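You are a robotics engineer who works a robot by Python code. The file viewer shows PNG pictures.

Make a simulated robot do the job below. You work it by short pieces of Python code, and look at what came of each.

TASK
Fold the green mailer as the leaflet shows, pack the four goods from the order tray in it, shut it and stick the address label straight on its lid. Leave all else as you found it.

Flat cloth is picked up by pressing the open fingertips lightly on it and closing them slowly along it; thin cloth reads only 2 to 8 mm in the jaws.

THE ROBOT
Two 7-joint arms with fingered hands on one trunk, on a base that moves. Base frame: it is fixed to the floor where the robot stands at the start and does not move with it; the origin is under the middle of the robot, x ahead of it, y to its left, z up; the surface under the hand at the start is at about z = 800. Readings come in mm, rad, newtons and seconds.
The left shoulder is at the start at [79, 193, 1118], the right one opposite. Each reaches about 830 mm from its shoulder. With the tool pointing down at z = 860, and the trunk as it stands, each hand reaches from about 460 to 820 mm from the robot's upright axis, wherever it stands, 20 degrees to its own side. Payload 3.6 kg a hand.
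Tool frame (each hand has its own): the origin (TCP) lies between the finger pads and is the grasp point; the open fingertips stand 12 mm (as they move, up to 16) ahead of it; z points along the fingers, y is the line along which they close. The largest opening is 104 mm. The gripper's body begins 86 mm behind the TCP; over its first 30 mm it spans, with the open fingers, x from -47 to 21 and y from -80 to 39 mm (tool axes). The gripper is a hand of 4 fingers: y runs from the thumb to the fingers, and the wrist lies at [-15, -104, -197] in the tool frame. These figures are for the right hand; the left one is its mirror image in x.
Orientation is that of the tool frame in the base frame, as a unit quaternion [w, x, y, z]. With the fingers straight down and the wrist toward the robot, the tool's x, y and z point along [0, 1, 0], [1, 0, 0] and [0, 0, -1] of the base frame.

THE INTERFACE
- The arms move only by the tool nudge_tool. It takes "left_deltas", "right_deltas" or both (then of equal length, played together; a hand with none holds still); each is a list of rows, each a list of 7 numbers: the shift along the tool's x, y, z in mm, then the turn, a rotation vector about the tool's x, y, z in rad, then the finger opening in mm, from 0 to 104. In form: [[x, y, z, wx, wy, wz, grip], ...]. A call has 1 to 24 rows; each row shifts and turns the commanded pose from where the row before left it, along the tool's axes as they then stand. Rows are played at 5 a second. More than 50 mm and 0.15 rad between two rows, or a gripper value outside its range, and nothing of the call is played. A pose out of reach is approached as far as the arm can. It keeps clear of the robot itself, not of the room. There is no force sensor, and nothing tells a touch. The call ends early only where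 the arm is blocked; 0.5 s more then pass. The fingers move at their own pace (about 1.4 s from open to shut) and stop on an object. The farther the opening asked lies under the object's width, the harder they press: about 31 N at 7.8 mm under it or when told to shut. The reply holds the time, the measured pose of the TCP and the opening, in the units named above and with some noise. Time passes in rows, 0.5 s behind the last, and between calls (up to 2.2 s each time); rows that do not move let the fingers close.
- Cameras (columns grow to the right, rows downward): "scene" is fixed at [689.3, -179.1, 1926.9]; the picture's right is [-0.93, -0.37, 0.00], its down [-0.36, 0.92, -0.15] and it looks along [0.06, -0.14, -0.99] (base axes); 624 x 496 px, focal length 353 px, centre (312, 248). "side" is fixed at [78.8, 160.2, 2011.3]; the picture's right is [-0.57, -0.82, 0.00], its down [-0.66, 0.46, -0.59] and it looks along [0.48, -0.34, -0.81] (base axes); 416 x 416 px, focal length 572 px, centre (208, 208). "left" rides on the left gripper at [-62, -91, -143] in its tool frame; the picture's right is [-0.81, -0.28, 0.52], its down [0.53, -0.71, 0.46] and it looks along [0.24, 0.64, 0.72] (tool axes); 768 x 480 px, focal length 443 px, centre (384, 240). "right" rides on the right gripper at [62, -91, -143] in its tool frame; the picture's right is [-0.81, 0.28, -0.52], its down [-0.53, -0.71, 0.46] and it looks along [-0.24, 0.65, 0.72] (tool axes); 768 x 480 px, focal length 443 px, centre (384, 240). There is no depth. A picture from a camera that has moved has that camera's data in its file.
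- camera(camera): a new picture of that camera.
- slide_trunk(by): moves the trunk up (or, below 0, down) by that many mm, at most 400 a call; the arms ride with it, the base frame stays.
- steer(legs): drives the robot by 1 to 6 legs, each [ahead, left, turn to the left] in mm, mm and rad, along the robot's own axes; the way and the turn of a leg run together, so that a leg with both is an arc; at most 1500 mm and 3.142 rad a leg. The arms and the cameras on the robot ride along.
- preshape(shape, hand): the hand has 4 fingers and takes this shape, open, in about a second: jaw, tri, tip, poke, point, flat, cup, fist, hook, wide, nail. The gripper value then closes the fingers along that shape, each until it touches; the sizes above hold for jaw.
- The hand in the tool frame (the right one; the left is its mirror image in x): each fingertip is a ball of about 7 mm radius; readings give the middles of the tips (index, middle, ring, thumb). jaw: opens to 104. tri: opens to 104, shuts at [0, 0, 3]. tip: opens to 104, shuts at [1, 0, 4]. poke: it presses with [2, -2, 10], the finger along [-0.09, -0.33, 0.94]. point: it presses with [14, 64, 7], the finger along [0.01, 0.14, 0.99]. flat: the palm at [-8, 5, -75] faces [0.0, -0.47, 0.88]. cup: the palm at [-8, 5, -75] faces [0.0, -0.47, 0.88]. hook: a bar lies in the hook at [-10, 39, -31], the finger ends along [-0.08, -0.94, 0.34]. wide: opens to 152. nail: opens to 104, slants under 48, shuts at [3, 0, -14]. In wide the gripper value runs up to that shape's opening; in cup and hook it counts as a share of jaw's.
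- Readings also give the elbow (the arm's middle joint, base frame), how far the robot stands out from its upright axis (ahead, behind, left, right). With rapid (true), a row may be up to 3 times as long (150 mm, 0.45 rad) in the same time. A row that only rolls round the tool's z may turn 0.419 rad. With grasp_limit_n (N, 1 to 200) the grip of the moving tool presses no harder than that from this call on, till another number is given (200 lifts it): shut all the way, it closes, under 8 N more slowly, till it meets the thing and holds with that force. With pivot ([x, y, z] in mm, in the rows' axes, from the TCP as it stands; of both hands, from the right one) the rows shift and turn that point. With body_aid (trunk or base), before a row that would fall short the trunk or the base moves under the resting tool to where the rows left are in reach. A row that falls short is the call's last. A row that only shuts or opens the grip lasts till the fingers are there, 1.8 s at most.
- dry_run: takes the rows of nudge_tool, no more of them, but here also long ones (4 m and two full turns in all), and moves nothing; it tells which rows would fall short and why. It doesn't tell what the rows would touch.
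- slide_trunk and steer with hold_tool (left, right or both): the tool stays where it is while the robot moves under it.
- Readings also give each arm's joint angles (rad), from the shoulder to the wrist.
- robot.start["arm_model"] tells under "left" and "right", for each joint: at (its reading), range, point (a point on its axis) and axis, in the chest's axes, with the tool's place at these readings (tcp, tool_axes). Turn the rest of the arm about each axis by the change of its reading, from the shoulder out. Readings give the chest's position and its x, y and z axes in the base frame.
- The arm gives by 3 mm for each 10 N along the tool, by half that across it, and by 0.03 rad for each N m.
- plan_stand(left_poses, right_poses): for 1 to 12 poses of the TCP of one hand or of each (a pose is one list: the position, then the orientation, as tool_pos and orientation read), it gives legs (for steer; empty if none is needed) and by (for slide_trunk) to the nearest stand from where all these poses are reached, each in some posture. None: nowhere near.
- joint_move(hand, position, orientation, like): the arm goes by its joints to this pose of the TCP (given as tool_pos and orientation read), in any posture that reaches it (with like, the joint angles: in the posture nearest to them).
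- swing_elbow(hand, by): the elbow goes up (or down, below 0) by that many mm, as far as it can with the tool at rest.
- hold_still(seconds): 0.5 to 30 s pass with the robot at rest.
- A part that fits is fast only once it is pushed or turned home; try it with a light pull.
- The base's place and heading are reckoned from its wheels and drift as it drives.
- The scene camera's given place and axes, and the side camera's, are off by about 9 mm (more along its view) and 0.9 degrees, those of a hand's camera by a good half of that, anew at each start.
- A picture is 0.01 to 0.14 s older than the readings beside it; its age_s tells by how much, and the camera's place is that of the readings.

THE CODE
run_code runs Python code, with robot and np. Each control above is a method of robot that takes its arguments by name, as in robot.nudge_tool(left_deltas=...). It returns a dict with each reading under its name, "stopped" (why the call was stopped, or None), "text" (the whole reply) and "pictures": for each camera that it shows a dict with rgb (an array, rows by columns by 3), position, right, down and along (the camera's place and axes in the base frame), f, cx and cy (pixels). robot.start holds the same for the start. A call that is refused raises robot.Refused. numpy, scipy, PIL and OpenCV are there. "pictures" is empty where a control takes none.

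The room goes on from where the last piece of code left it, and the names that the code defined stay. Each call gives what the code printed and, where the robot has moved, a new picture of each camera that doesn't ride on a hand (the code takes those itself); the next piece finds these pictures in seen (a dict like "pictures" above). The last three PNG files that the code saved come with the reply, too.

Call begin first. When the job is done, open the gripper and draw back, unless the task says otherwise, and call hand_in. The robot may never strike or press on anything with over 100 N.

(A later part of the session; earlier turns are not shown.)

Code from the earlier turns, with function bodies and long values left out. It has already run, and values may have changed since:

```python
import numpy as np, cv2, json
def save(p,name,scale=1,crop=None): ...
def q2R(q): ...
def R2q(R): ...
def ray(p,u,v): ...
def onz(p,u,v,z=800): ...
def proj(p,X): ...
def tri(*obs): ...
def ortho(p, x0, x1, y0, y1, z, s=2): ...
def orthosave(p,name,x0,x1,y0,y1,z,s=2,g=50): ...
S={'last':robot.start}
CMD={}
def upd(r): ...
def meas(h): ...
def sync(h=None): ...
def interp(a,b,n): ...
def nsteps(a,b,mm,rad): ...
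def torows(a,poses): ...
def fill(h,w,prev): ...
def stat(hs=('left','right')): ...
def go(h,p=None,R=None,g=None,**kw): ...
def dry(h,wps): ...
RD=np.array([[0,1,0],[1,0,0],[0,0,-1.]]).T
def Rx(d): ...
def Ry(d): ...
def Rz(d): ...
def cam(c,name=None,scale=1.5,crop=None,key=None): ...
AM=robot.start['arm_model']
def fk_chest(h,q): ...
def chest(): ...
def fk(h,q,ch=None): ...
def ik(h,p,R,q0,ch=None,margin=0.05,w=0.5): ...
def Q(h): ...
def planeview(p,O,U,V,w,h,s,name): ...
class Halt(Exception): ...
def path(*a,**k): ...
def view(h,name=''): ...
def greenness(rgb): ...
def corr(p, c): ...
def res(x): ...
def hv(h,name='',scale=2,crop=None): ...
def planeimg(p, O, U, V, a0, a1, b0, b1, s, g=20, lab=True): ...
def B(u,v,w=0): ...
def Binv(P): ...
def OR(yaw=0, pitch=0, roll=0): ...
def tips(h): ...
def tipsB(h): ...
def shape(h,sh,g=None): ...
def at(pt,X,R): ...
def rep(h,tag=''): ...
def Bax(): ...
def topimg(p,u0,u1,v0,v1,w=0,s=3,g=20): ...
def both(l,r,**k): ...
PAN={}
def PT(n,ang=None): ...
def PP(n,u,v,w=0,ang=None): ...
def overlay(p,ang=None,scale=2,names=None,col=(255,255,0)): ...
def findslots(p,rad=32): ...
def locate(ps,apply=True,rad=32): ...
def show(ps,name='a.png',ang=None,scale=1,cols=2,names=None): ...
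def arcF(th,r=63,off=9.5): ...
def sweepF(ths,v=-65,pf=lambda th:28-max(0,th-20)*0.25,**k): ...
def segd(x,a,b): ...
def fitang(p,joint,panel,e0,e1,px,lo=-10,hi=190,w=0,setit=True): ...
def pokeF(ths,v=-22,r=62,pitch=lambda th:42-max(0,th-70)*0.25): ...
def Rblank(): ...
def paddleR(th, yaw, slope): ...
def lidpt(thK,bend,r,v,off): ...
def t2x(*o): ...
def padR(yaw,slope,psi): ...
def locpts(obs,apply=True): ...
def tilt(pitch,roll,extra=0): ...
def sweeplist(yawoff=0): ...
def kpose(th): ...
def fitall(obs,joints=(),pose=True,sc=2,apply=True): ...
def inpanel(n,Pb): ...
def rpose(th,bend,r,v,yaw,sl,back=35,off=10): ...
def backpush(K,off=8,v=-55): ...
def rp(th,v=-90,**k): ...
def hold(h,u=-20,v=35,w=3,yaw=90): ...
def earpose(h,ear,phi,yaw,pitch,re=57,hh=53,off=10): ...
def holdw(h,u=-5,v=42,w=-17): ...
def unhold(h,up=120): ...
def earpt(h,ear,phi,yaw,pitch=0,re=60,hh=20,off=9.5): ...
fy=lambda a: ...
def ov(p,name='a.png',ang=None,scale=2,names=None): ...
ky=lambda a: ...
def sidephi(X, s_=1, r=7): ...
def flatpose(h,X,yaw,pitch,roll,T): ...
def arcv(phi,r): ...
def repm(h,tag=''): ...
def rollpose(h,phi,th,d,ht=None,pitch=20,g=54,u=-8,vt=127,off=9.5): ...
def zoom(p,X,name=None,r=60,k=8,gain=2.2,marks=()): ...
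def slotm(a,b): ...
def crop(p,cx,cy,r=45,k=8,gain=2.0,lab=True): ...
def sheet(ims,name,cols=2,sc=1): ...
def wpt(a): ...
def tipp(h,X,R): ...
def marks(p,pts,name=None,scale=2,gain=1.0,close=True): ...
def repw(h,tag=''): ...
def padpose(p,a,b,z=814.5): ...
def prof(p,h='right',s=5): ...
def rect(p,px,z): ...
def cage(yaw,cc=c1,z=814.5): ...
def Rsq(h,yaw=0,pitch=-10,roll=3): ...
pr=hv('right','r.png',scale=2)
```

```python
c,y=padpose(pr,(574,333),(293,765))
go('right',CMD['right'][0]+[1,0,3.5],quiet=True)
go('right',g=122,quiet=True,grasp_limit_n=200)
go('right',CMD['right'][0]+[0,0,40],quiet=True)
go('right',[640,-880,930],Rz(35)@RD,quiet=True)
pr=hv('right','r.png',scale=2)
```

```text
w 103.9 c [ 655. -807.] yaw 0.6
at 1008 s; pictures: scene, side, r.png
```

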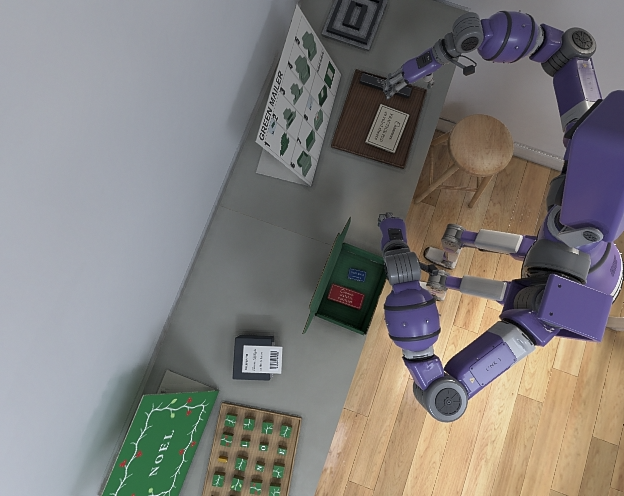

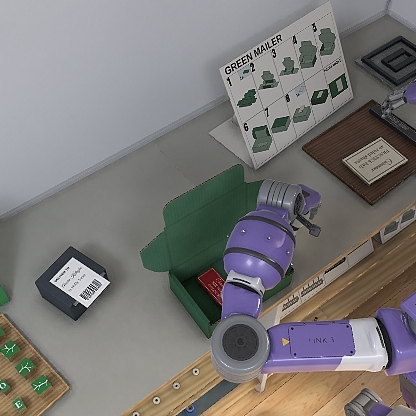

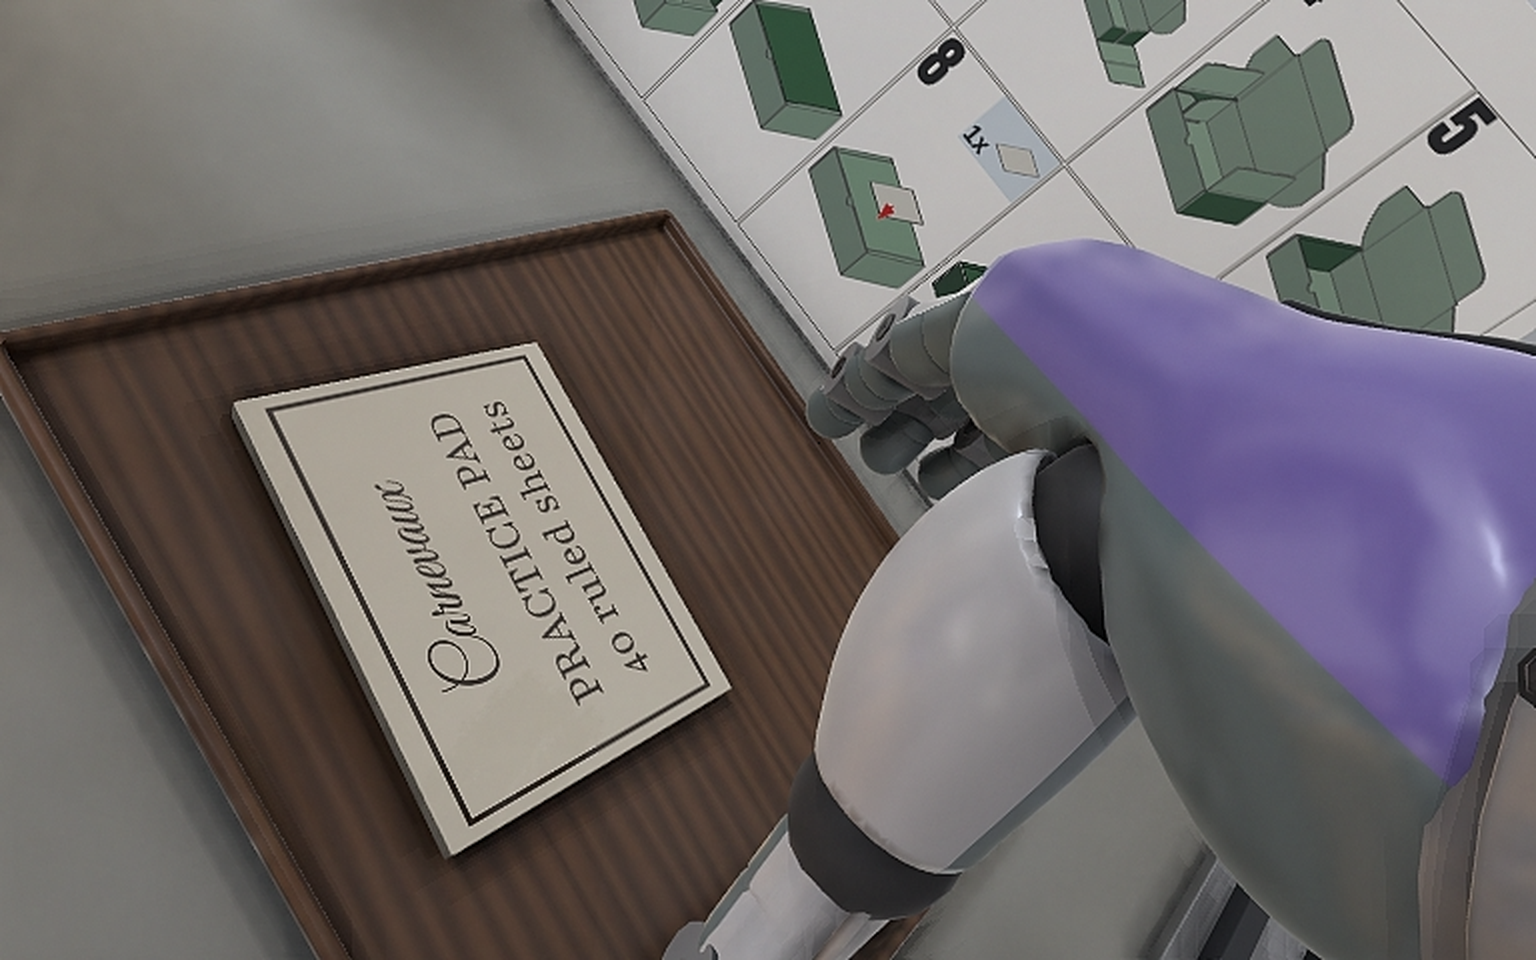

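```python
pc,pa=rect(pr,[(453,854),(233,404),(538,343),(732,688)],814.5)
def sq(h,c,d,z,yaw=0,pitch=-10,g=104):
    # fingertip-ball centres at distance d from the centre c along the (yawed) y axis, height z
    s_=1 if h=='left' else -1
    R=Rsq(h,yaw,pitch); X=np.array([c[0],c[1],z])+Rz(yaw)@np.array([0,s_*d,0])
    return (at([s_*9,59.3,2.3],X,R),R,g)
yw=pa-90
shape('right','jaw',104); go('left',g=104,quiet=True,grasp_limit_n=200)
dry('right',[sq('right',pc,95,900,yw),sq('right',pc,90,813,yw)])
dry('left',[sq('left',pc,95,930,yw),sq('left',pc,90,813,yw)])
```

```text
c [ 655.5 -807.2] len 146.7 104.7 ang 90.1
every row is in reach
right fingertips at the last pose, as now bent (base frame): [[643.0, -898.0, 814.0], [660.0, -898.0, 812.0], [676.0, -897.0, 815.0], [650.0, -1015.0, 836.0]]
every row is in reach
left fingertips at the last pose, as now bent (base frame): [[641.0, -715.0, 816.0], [658.0, -716.0, 814.0], [675.0, -716.0, 816.0], [648.0, -600.0, 838.0]]
at 1015 s; pictures: scene, side
```

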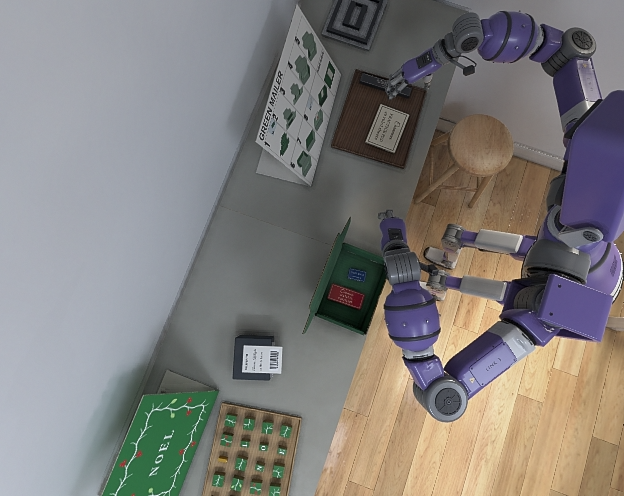

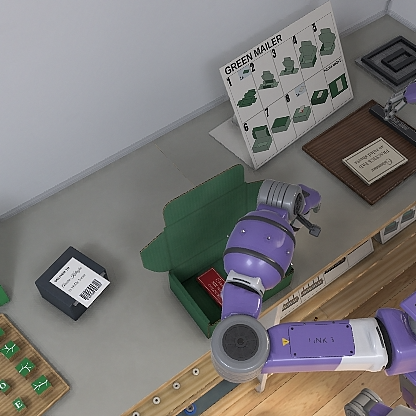

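```python
def armpts(h,wp,q0=None):
    q0=np.array(S['last'][h+'_joint angles']) if q0 is None else q0
    q,e1,e2=ik(h,wp[0],wp[1],q0); P,R,pts=fk(h,q); return q,pts,e1
def lidpts():
    o=[]
    for n in ('lid','T','wL','wR'):
        pl=[B(*PP(n,u,v)) for u,v in PAN[n][3]]
        for i in range(len(pl)):
            for t in np.linspace(0,1,8): o.append(pl[i]+(pl[(i+1)%len(pl)]-pl[i])*t)
    return np.array(o)
def clear(pts,O):
    out=[]
    for a,b in ((pts[1],pts[3]),(pts[3],pts[5]),(pts[5],pts[6])):
        d=b-a; t=np.clip((O-a)@d/max(d@d,1e-6),0,1); out.append(np.linalg.norm(O-(a+t[:,None]*d),axis=1).min())
    return np.round(out)
O=lidpts(); print(O.min(0),O.max(0))
q=None
for wp in [(CMD['left'][0],CMD['left'][1]),(np.array([560,-600,950.]),Rsq('left')),sq('left',pc,95,900),sq('left',pc,80,813)]:
    q,pts,e=armpts('left',wp,q); print(q.round(2),pts[[3,5,6]].round(0).tolist(),clear(pts,O),round(e,1))
```

```text
[ 654.006 -427.44   874.723] [ 686.115  -86.605 1088.153]
[ 2.05  1.12 -1.4   2.12  1.76 -1.06 -0.26] [[339.0, -92.0, 1123.0], [518.0, -317.0, 1157.0], [530.0, -348.0, 1113.0]] [354. 181. 158.] 0.0
[ 2.13  0.4  -1.49  1.69  1.78 -1.22 -0.3 ] [[477.0, -265.0, 1135.0], [586.0, -531.0, 1161.0], [584.0, -556.0, 1112.0]] [215. 173. 195.] 0.0
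[ 2.06  0.09 -1.49  1.09  1.8  -1.25 -0.61] [[492.0, -361.0, 1114.0], [673.0, -586.0, 1124.0], [671.0, -611.0, 1075.0]] [196. 158. 200.] 0.0
[ 1.92  0.02 -1.55  0.98  1.74 -1.13 -0.69] [[486.0, -383.0, 1069.0], [673.0, -601.0, 1037.0], [671.0, -626.0, 988.0]] [197. 124. 179.] 0.0
at 1015 s; pictures: none, as the robot has not moved
```

```python
go('right',*sq('right',pc,92,900,yw),quiet=True)
path(L=[(np.array([560,-600,950.]),Rsq('left'),104),sq('left',pc,90,900,yw)],quiet=True)
path(L=[sq('left',pc,88,835,yw)],Rr=[sq('right',pc,88,835,yw)],mm=20,quiet=True)
repw('left');repw('right')
pl=hv('left','l.png',scale=2); pr=hv('right','r.png',scale=2)
```

```text
l p [ 647.8 -660.3  850.8] err [0.9 0.9 2.8] [-0.    -0.002 -0.004] tips [[641.2, -717.7, 838.2], [657.9, -718.2, 835.9], [675.4, -718.2, 838.2], [648.3, -602.1, 860.2]] w 97.3
 r p [ 649.2 -952.9  848.6] err [1.7 0.3 0.6] [0.004 0.002 0.001] tips [[643.3, -895.8, 835.8], [659.6, -895.8, 833.8], [676.2, -894.7, 837.1], [649.3, -1012.4, 857.8]] w 98.5
at 1024 s; pictures: scene, side, l.png, r.png
```

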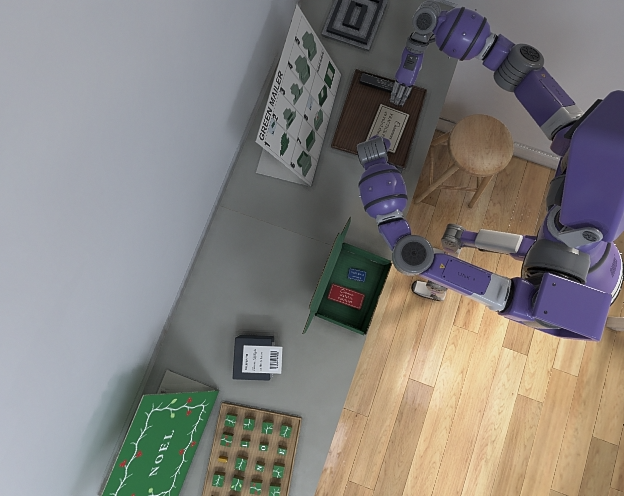

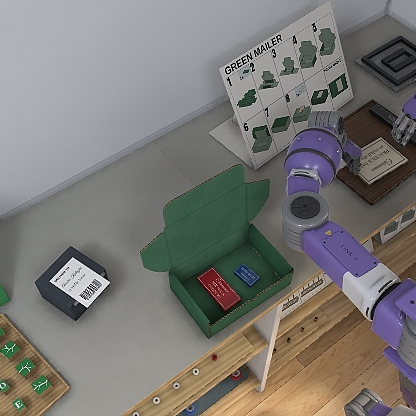

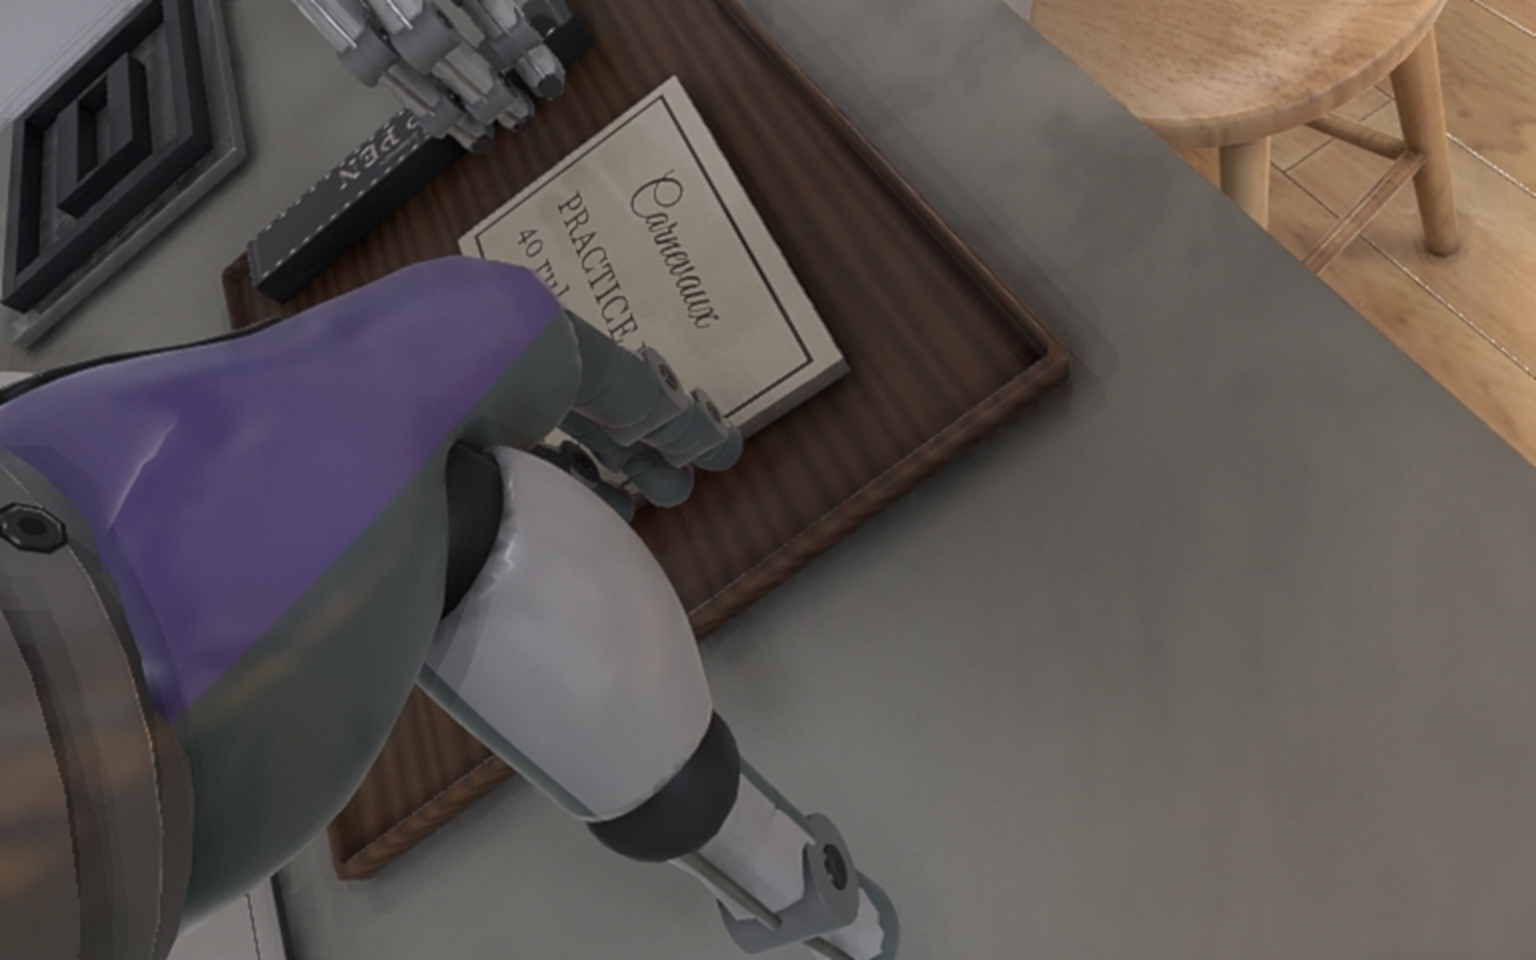

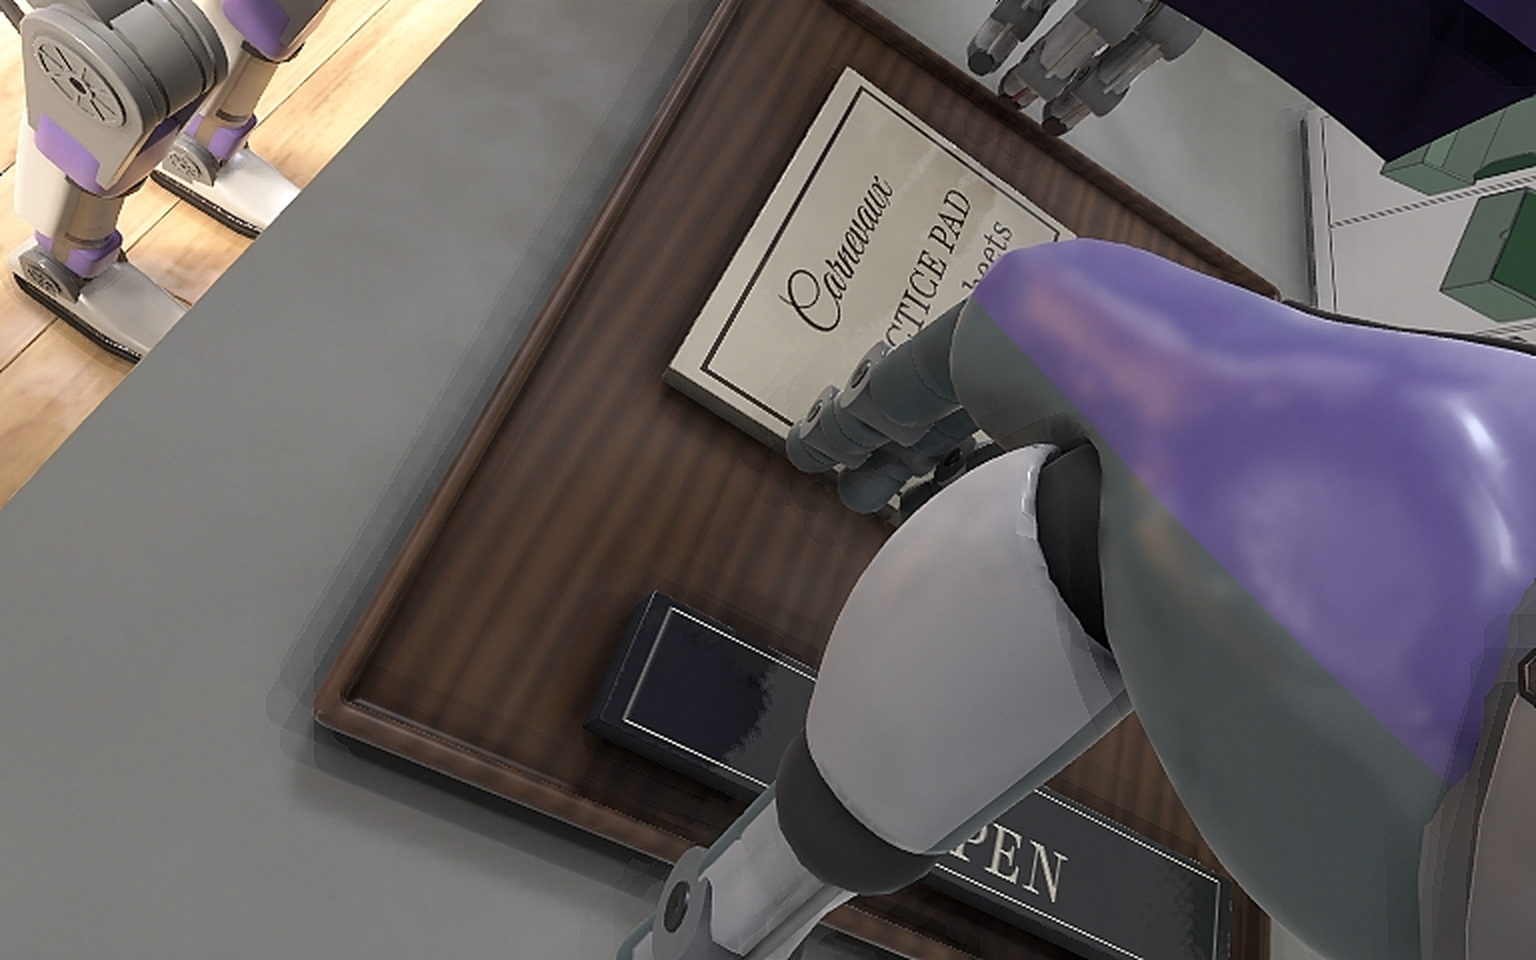

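```python
dz={'left':-2.3,'right':-0.3}
def sq2(c,d,z,yaw=yw,**k):
    return path(L=[sq('left',c,d,z+dz['left'],yaw)],Rr=[sq('right',c,d,z+dz['right'],yaw)],quiet=True,**k)
sq2(pc,87,820,mm=8); sq2(pc,87,813.5,mm=3); repw('left');repw('right')
for d in (82,79,76):
    sq2(pc,d,813.5,mm=2); print(d); repw('left');repw('right')
pl=hv('left','l.png',scale=2); pr=hv('right','r.png',scale=2)
```

```text
l p [ 646.6 -661.9  828.5] err [-0.3  0.3  4.3] [-0.006  0.    -0.005] tips [[639.8, -719.4, 816.2], [656.5, -719.9, 813.9], [674.1, -719.9, 816.2], [647.2, -603.6, 837.6]] w 97.5
 r p [ 649.7 -952.4  828.1] err [ 2.2 -0.2  1.9] [ 0.006 -0.002  0.001] tips [[643.8, -895.3, 815.4], [660.2, -895.3, 813.5], [676.7, -894.1, 816.8], [649.8, -1011.9, 837.2]] w 98.4
82
 l p [ 648.6 -665.9  829.4] err [1.7 1.3 5.2] [-0.008  0.    -0.005] tips [[641.8, -723.4, 817.2], [660.0, -723.1, 815.1], [676.1, -723.9, 817.2], [649.2, -607.6, 838.4]] w 97.0
 r p [ 648.9 -946.4  828.4] err [1.4 0.8 2.2] [ 0.006 -0.002  0.001] tips [[643.0, -889.3, 815.7], [658.8, -888.9, 815.0], [675.9, -888.1, 817.1], [649.0, -1005.9, 837.5]] w 97.7
79
 l p [ 647.6 -667.7  828.9] err [0.7 2.5 4.7] [-0.002 -0.002 -0.004] tips [[641.0, -725.1, 816.4], [657.7, -725.0, 814.0], [675.2, -725.6, 816.4], [648.1, -609.4, 838.2]] w 96.9
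 r p [ 648.  -945.4  828.4] err [ 0.5 -1.2  2.2] [ 0.008 -0.004  0.003] tips [[642.0, -888.3, 815.8], [658.2, -888.9, 812.9], [674.9, -887.1, 817.3], [648.2, -1004.9, 837.4]] w 98.3
76
 l p [ 648.5 -670.5  829. ] err [1.6 2.7 4.8] [-0.004 -0.003  0.002] tips [[641.6, -725.7, 816.8], [658.5, -726.0, 814.3], [675.4, -727.5, 816.8], [648.6, -612.2, 838.2]] w 96.3
 r p [ 649.9 -943.4  829.9] err [ 2.4 -2.2  3.7] [ 0.004 -0.002 -0.003] tips [[643.1, -886.9, 817.6], [659.7, -888.1, 815.8], [675.8, -886.8, 817.9], [649.7, -1002.9, 839.1]] w 97.8
at 1033 s; pictures: scene, side, l.png, r.png
```

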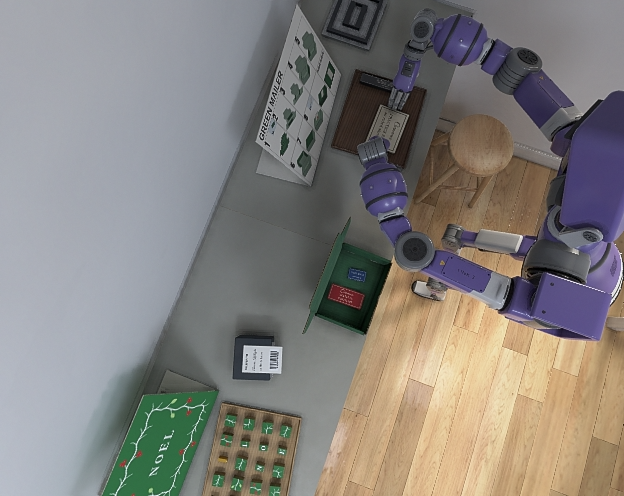

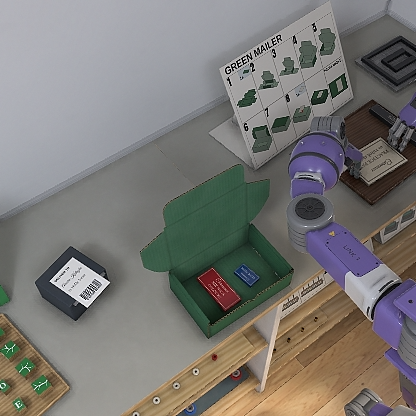

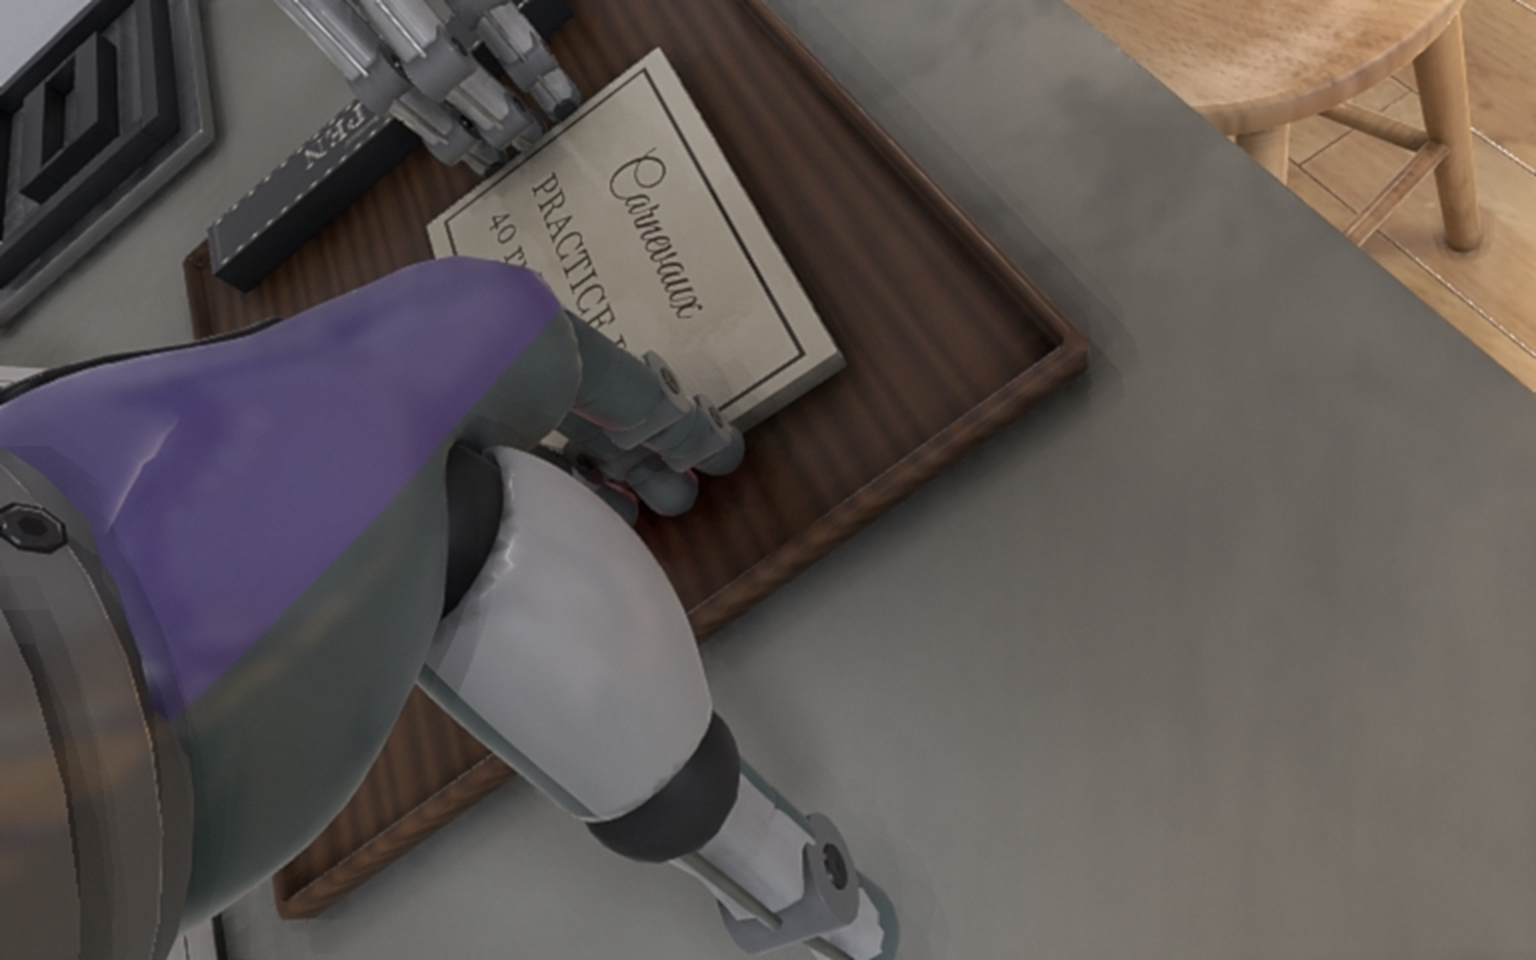

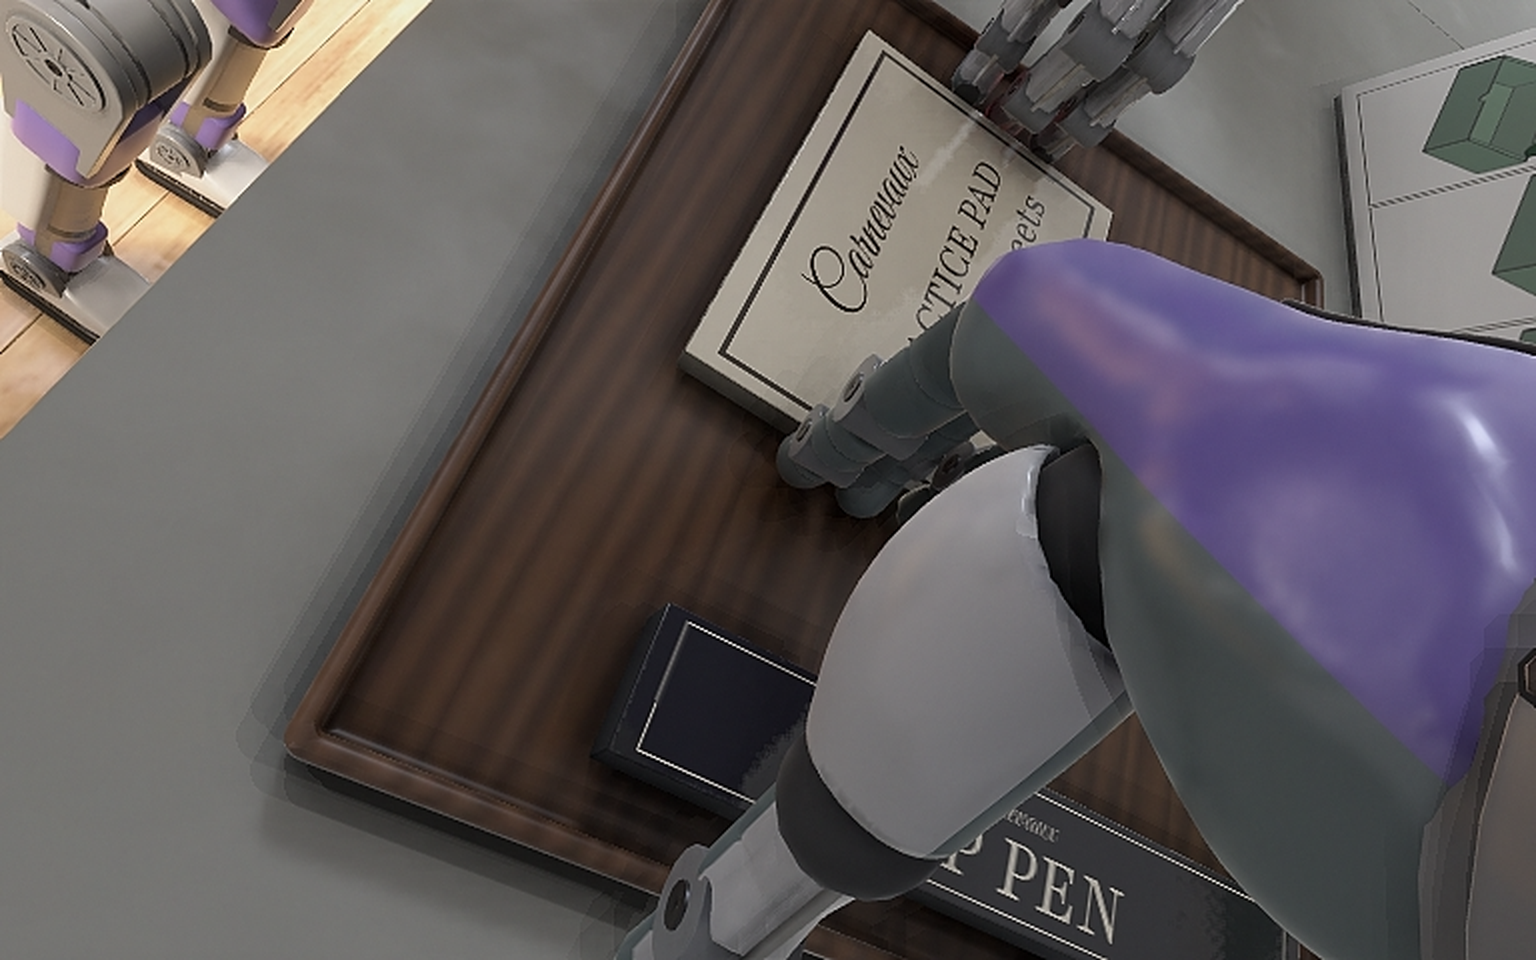

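```python
sq2(pc,76,818,mm=1); repw('left');repw('right')
sq2(pc,76,826,mm=1); repw('left');repw('right')
pl=hv('left','l.png',scale=2); pr=hv('right','r.png',scale=2)
```

```text
l p [ 649.3 -668.7  831.3] err [2.4 4.5 2.6] [ 0.01  -0.005  0.006] tips [[642.9, -724.8, 817.8], [659.5, -726.2, 816.3], [677.0, -728.6, 818.3], [649.2, -610.6, 841.3]] w 96.4
 r p [ 649.7 -944.7  830.3] err [ 2.2 -3.5 -0.4] [-0.008 -0.001 -0.006] tips [[642.9, -891.3, 816.7], [660.3, -886.8, 815.0], [677.3, -885.4, 817.5], [649.3, -1004.1, 840.3]] w 97.8
 l p [ 647.7 -668.7  838.8] err [0.8 4.5 2.1] [ 0.01  -0.001  0.002] tips [[641.1, -724.7, 825.3], [657.6, -726.3, 823.8], [675.2, -726.1, 826.7], [647.8, -610.6, 848.8]] w 96.4
 r p [ 647.7 -946.8  839.6] err [ 0.2 -5.6  0.9] [-0.006 -0.002 -0.002] tips [[640.7, -893.4, 826.1], [658.1, -888.8, 824.4], [675.2, -887.0, 827.8], [647.6, -1006.2, 849.4]] w 97.8
at 1040 s; pictures: scene, side, l.png, r.png
```

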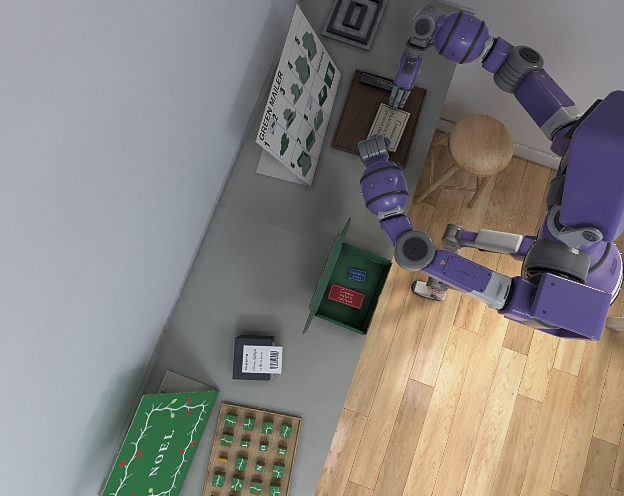

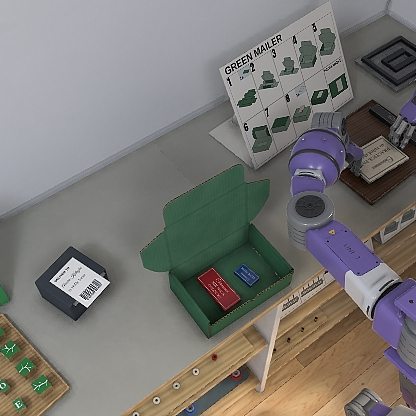

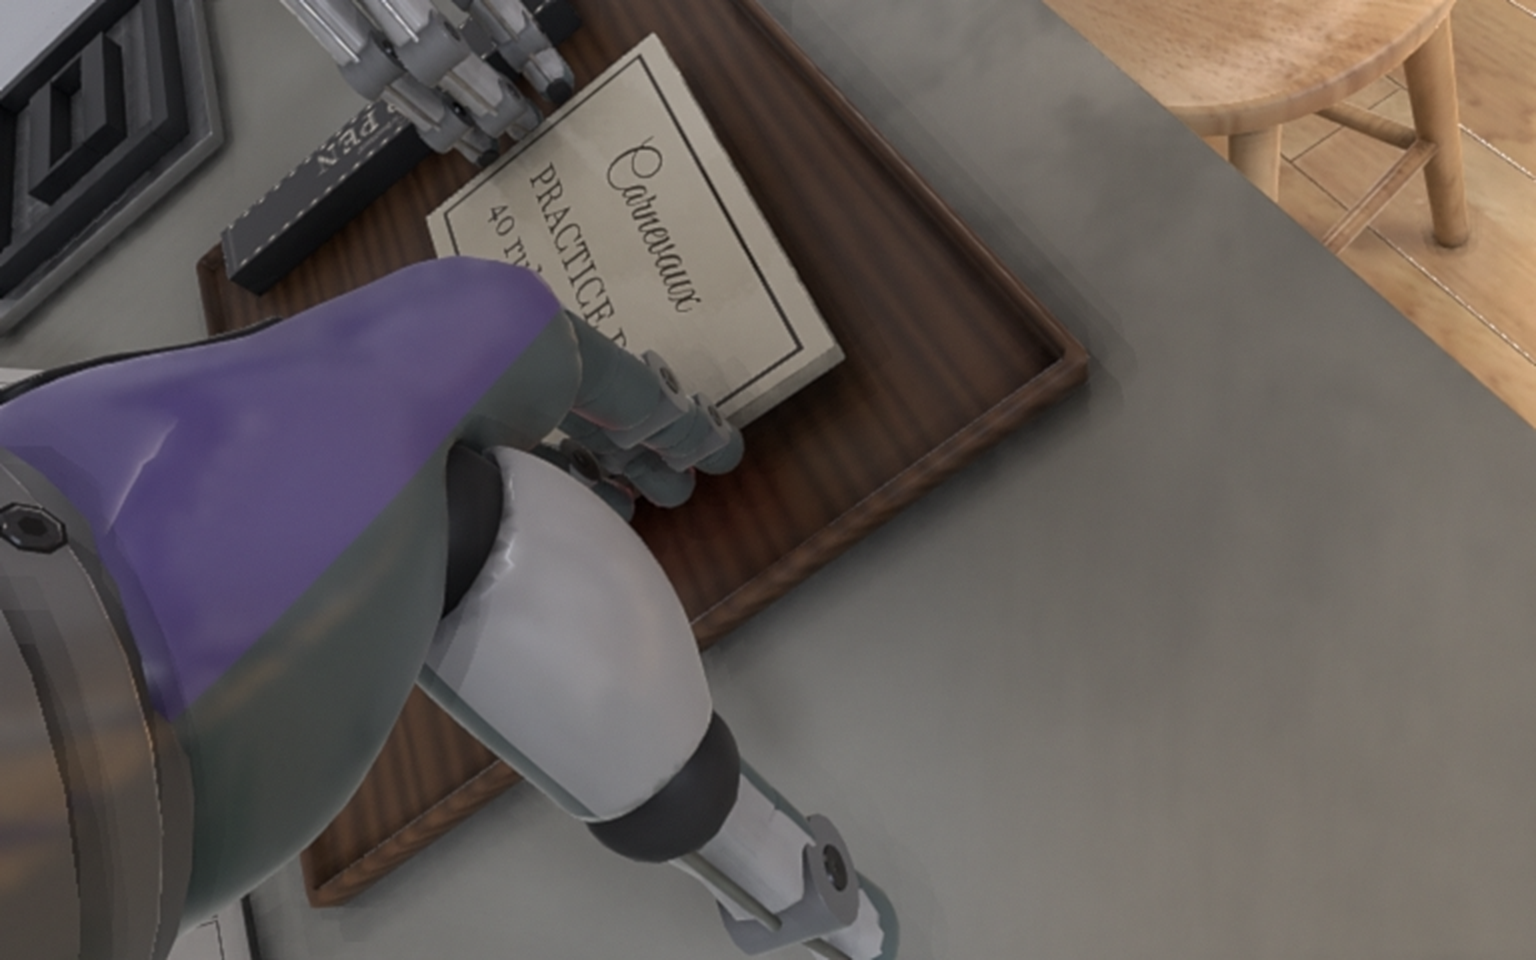

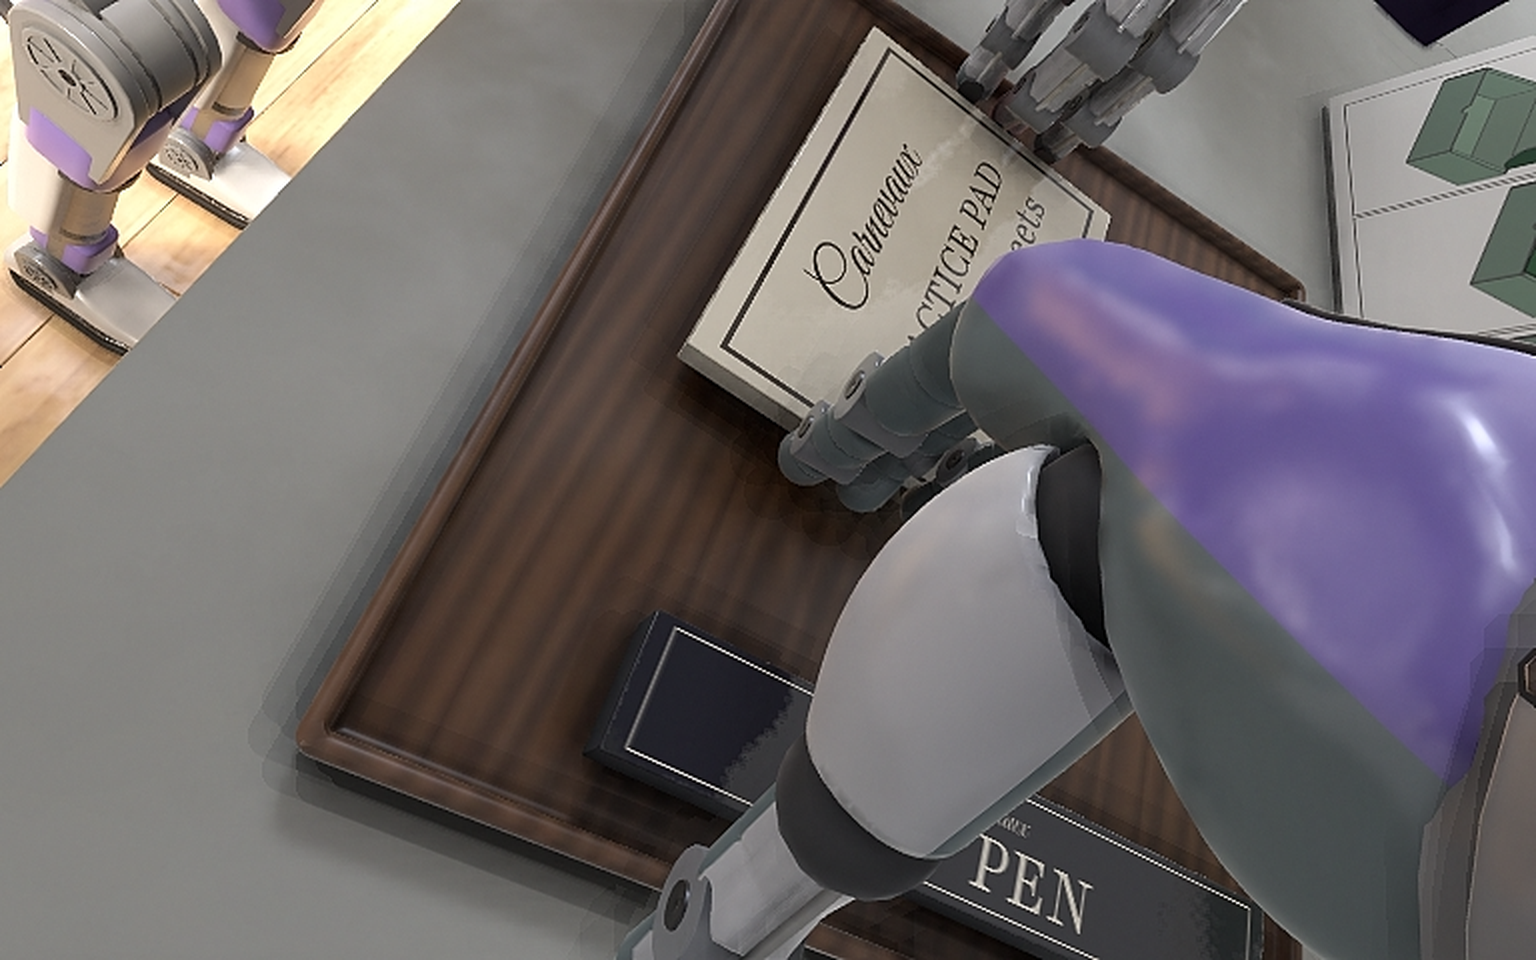

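```python
l0,r0=pl,pr
sq2(pc,76,898,mm=4); repw('left');repw('right')
pl=hv('left',''); pr=hv('right','')
def cr(p,x0,y0,x1,y1,k=2): return cv2.resize(np.asarray(p['rgb'])[y0:y1,x0:x1].astype(np.uint8),None,fx=k,fy=k,interpolation=cv2.INTER_CUBIC)
sheet([cr(l0,190,0,450,280),cr(r0,320,0,580,280),cr(pl,190,0,450,280),cr(pr,320,0,580,280)],'a.png')
```

```text
l p [ 647.1 -668.1  909.8] err [0.2 5.1 1.1] [ 0.008 -0.001  0.004] tips [[640.6, -724.2, 896.4], [657.1, -725.7, 894.9], [674.7, -725.5, 897.9], [647.1, -609.9, 919.7]] w 96.4
 r p [ 648.8 -946.5  910.7] err [ 1.3 -5.3 -0. ] [-0.006  0.004 -0.005] tips [[642.4, -890.7, 898.3], [659.2, -888.5, 895.5], [676.4, -886.8, 898.8], [648.6, -1005.9, 920.5]] w 97.8
at 1046 s; pictures: scene, side, a.png
```

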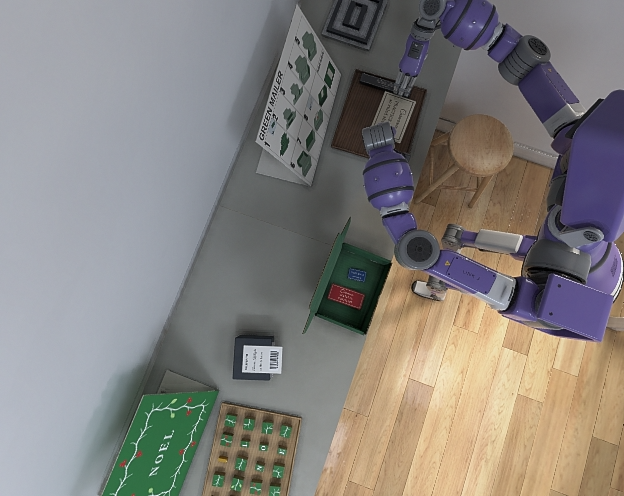

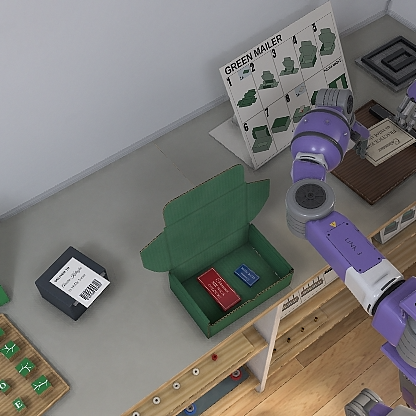

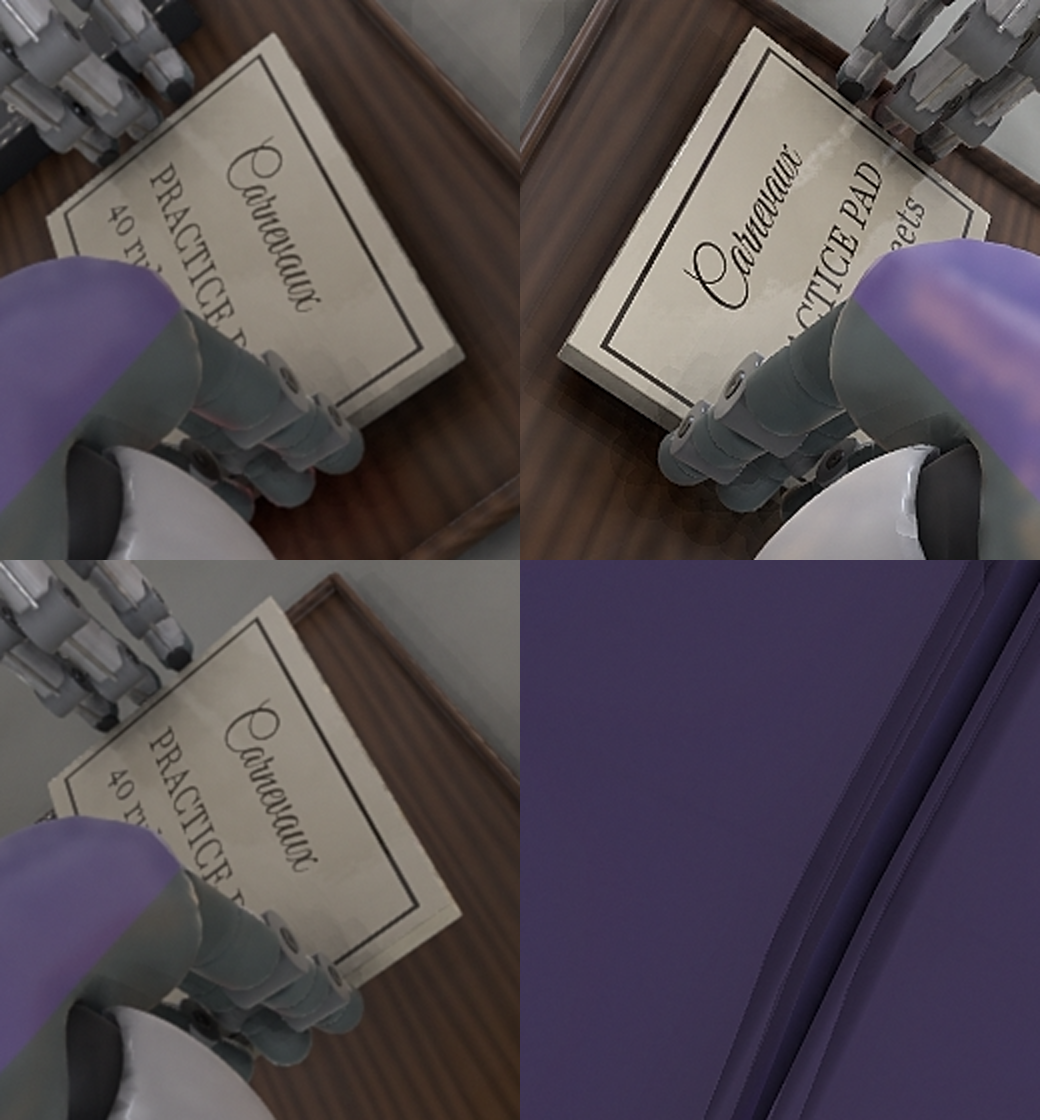

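```python
stat(); sheet([pl['rgb'],pr['rgb']],'a.png')
print(S['last']['robot x, y, heading'])
q=np.array(S['last']['right_joint angles']); print(fk('right',q)[2].round(0)); print(pr['position'])
print(S['last']['text'][-600:])
```

```text
left pos [ 647.1 -668.1  909.8] err [0.2 5.1 1.1] rot err [ 0.008 -0.001  0.004] w 96.4 jaw elbow [491.6, -375.7, 1108.7] q [2.04, 0.037, -1.463, 1.038, 1.756, -1.267, -0.604]
right pos [ 648.8 -946.5  910.7] err [ 1.3 -5.3 -0. ] rot err [-0.006  0.004 -0.005] w 97.8 jaw elbow [393.3, -974.2, 1084.7] q [1.822, 0.901, -0.995, 0.935, 1.693, -1.784, -1.503]
[103.3, -557.7, 0.003]
[[  181.  -679.  1127.]
 [  181.  -747.  1127.]
 [  238.  -820.  1111.]
 [  392.  -975.  1082.]
 [  483. -1006.  1087.]
 [  676. -1014.  1119.]
 [  673.  -989.  1070.]]
[  595.043 -1006.711  1071.908]
ape: jaw
right_fingertips: [[5.9, 57.2, 2.5], [-11.1, 59.7, 4.0], [-28.0, 60.7, -0.5], [0.6, -60.2, 1.0]]
right_joint angles: [1.822, 0.901, -0.995, 0.935, 1.693, -1.784, -1.503]
right_elbow: [393.3, -974.2, 1084.7]
left joints allow a turn about the tool's z of: [0.349, -2.269]
right joints allow a turn about the tool's z of: [4.538, -0.524]
trunk travel left (down, up): [-361.0, 175.0]
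robot x, y, heading: [103.3, -557.7, 0.003]
stands out: [622.0, 270.0, 260.0, 539.0]
chest position: [162.9, -554.7, 1137.3]
chest axes: [[0.858, 0.0063, -0.5137], [-0.0073, 1.0, 0.0], [0.5137, 0.0038, 0.858]]
at 1046 s; pictures: a.png
```

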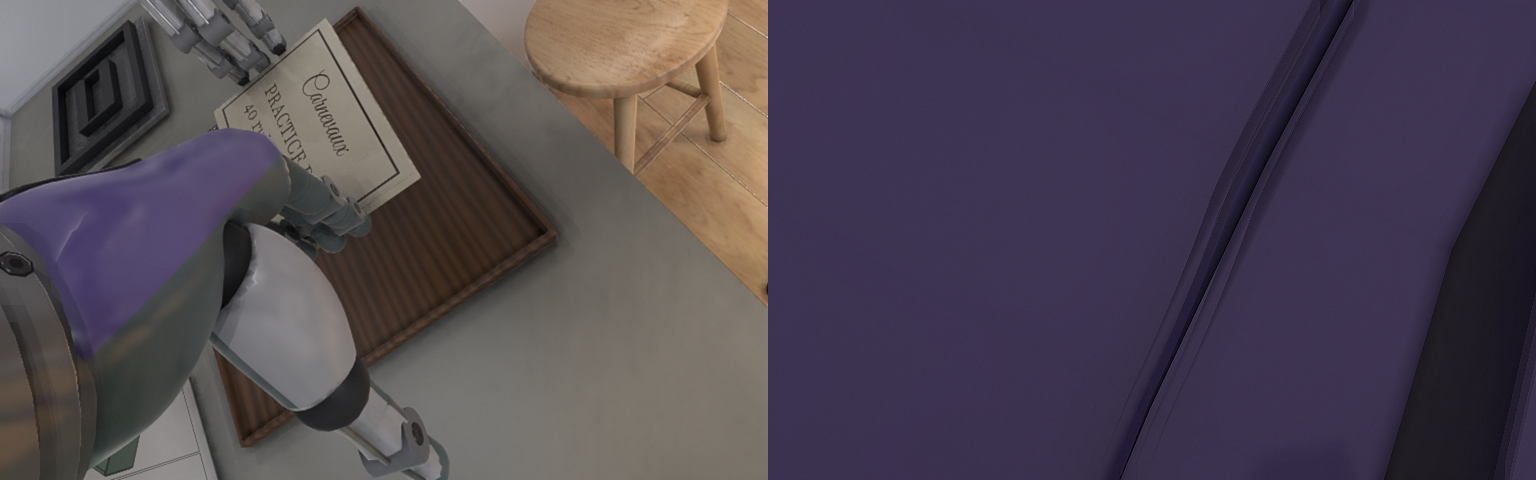

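```python
def drive(legs):
    # keeps the commanded poses (and so the squeeze) rigid with the base
    a=np.array(S['last']['robot x, y, heading']); r=upd(robot.steer(legs=legs)); b=np.array(r['robot x, y, heading'])
    Rr_=Rz(np.degrees(b[2]-a[2]))
    for h in CMD:
        CMD[h][0]=Rr_@(CMD[h][0]-[a[0],a[1],0])+[b[0],b[1],0]; CMD[h][1]=Rr_@CMD[h][1]
    print('base',b,'stopped',r['stopped']); return r
drive([[-82,0,0],[0,200,0]]); repw('left');repw('right')
pl=hv('left','l.png',scale=2)
```

```text
base [  19.    -353.5      0.009] stopped None
 l p [ 562.8 -464.8  911.7] err [-0.5  0.9  3. ] [0.006 0.001 0.   ] tips [[556.4, -520.9, 898.5], [572.9, -522.4, 896.9], [590.5, -522.1, 899.8], [562.7, -406.6, 921.5]] w 96.4
 r p [ 566.  -742.1  909.6] err [ 0.5 -8.4 -1.1] [-0.006  0.002 -0.005] tips [[559.2, -686.3, 897.2], [576.1, -684.9, 894.7], [593.2, -682.2, 897.7], [566.1, -801.5, 919.4]] w 96.7
at 1056 s; pictures: scene, side, l.png
```

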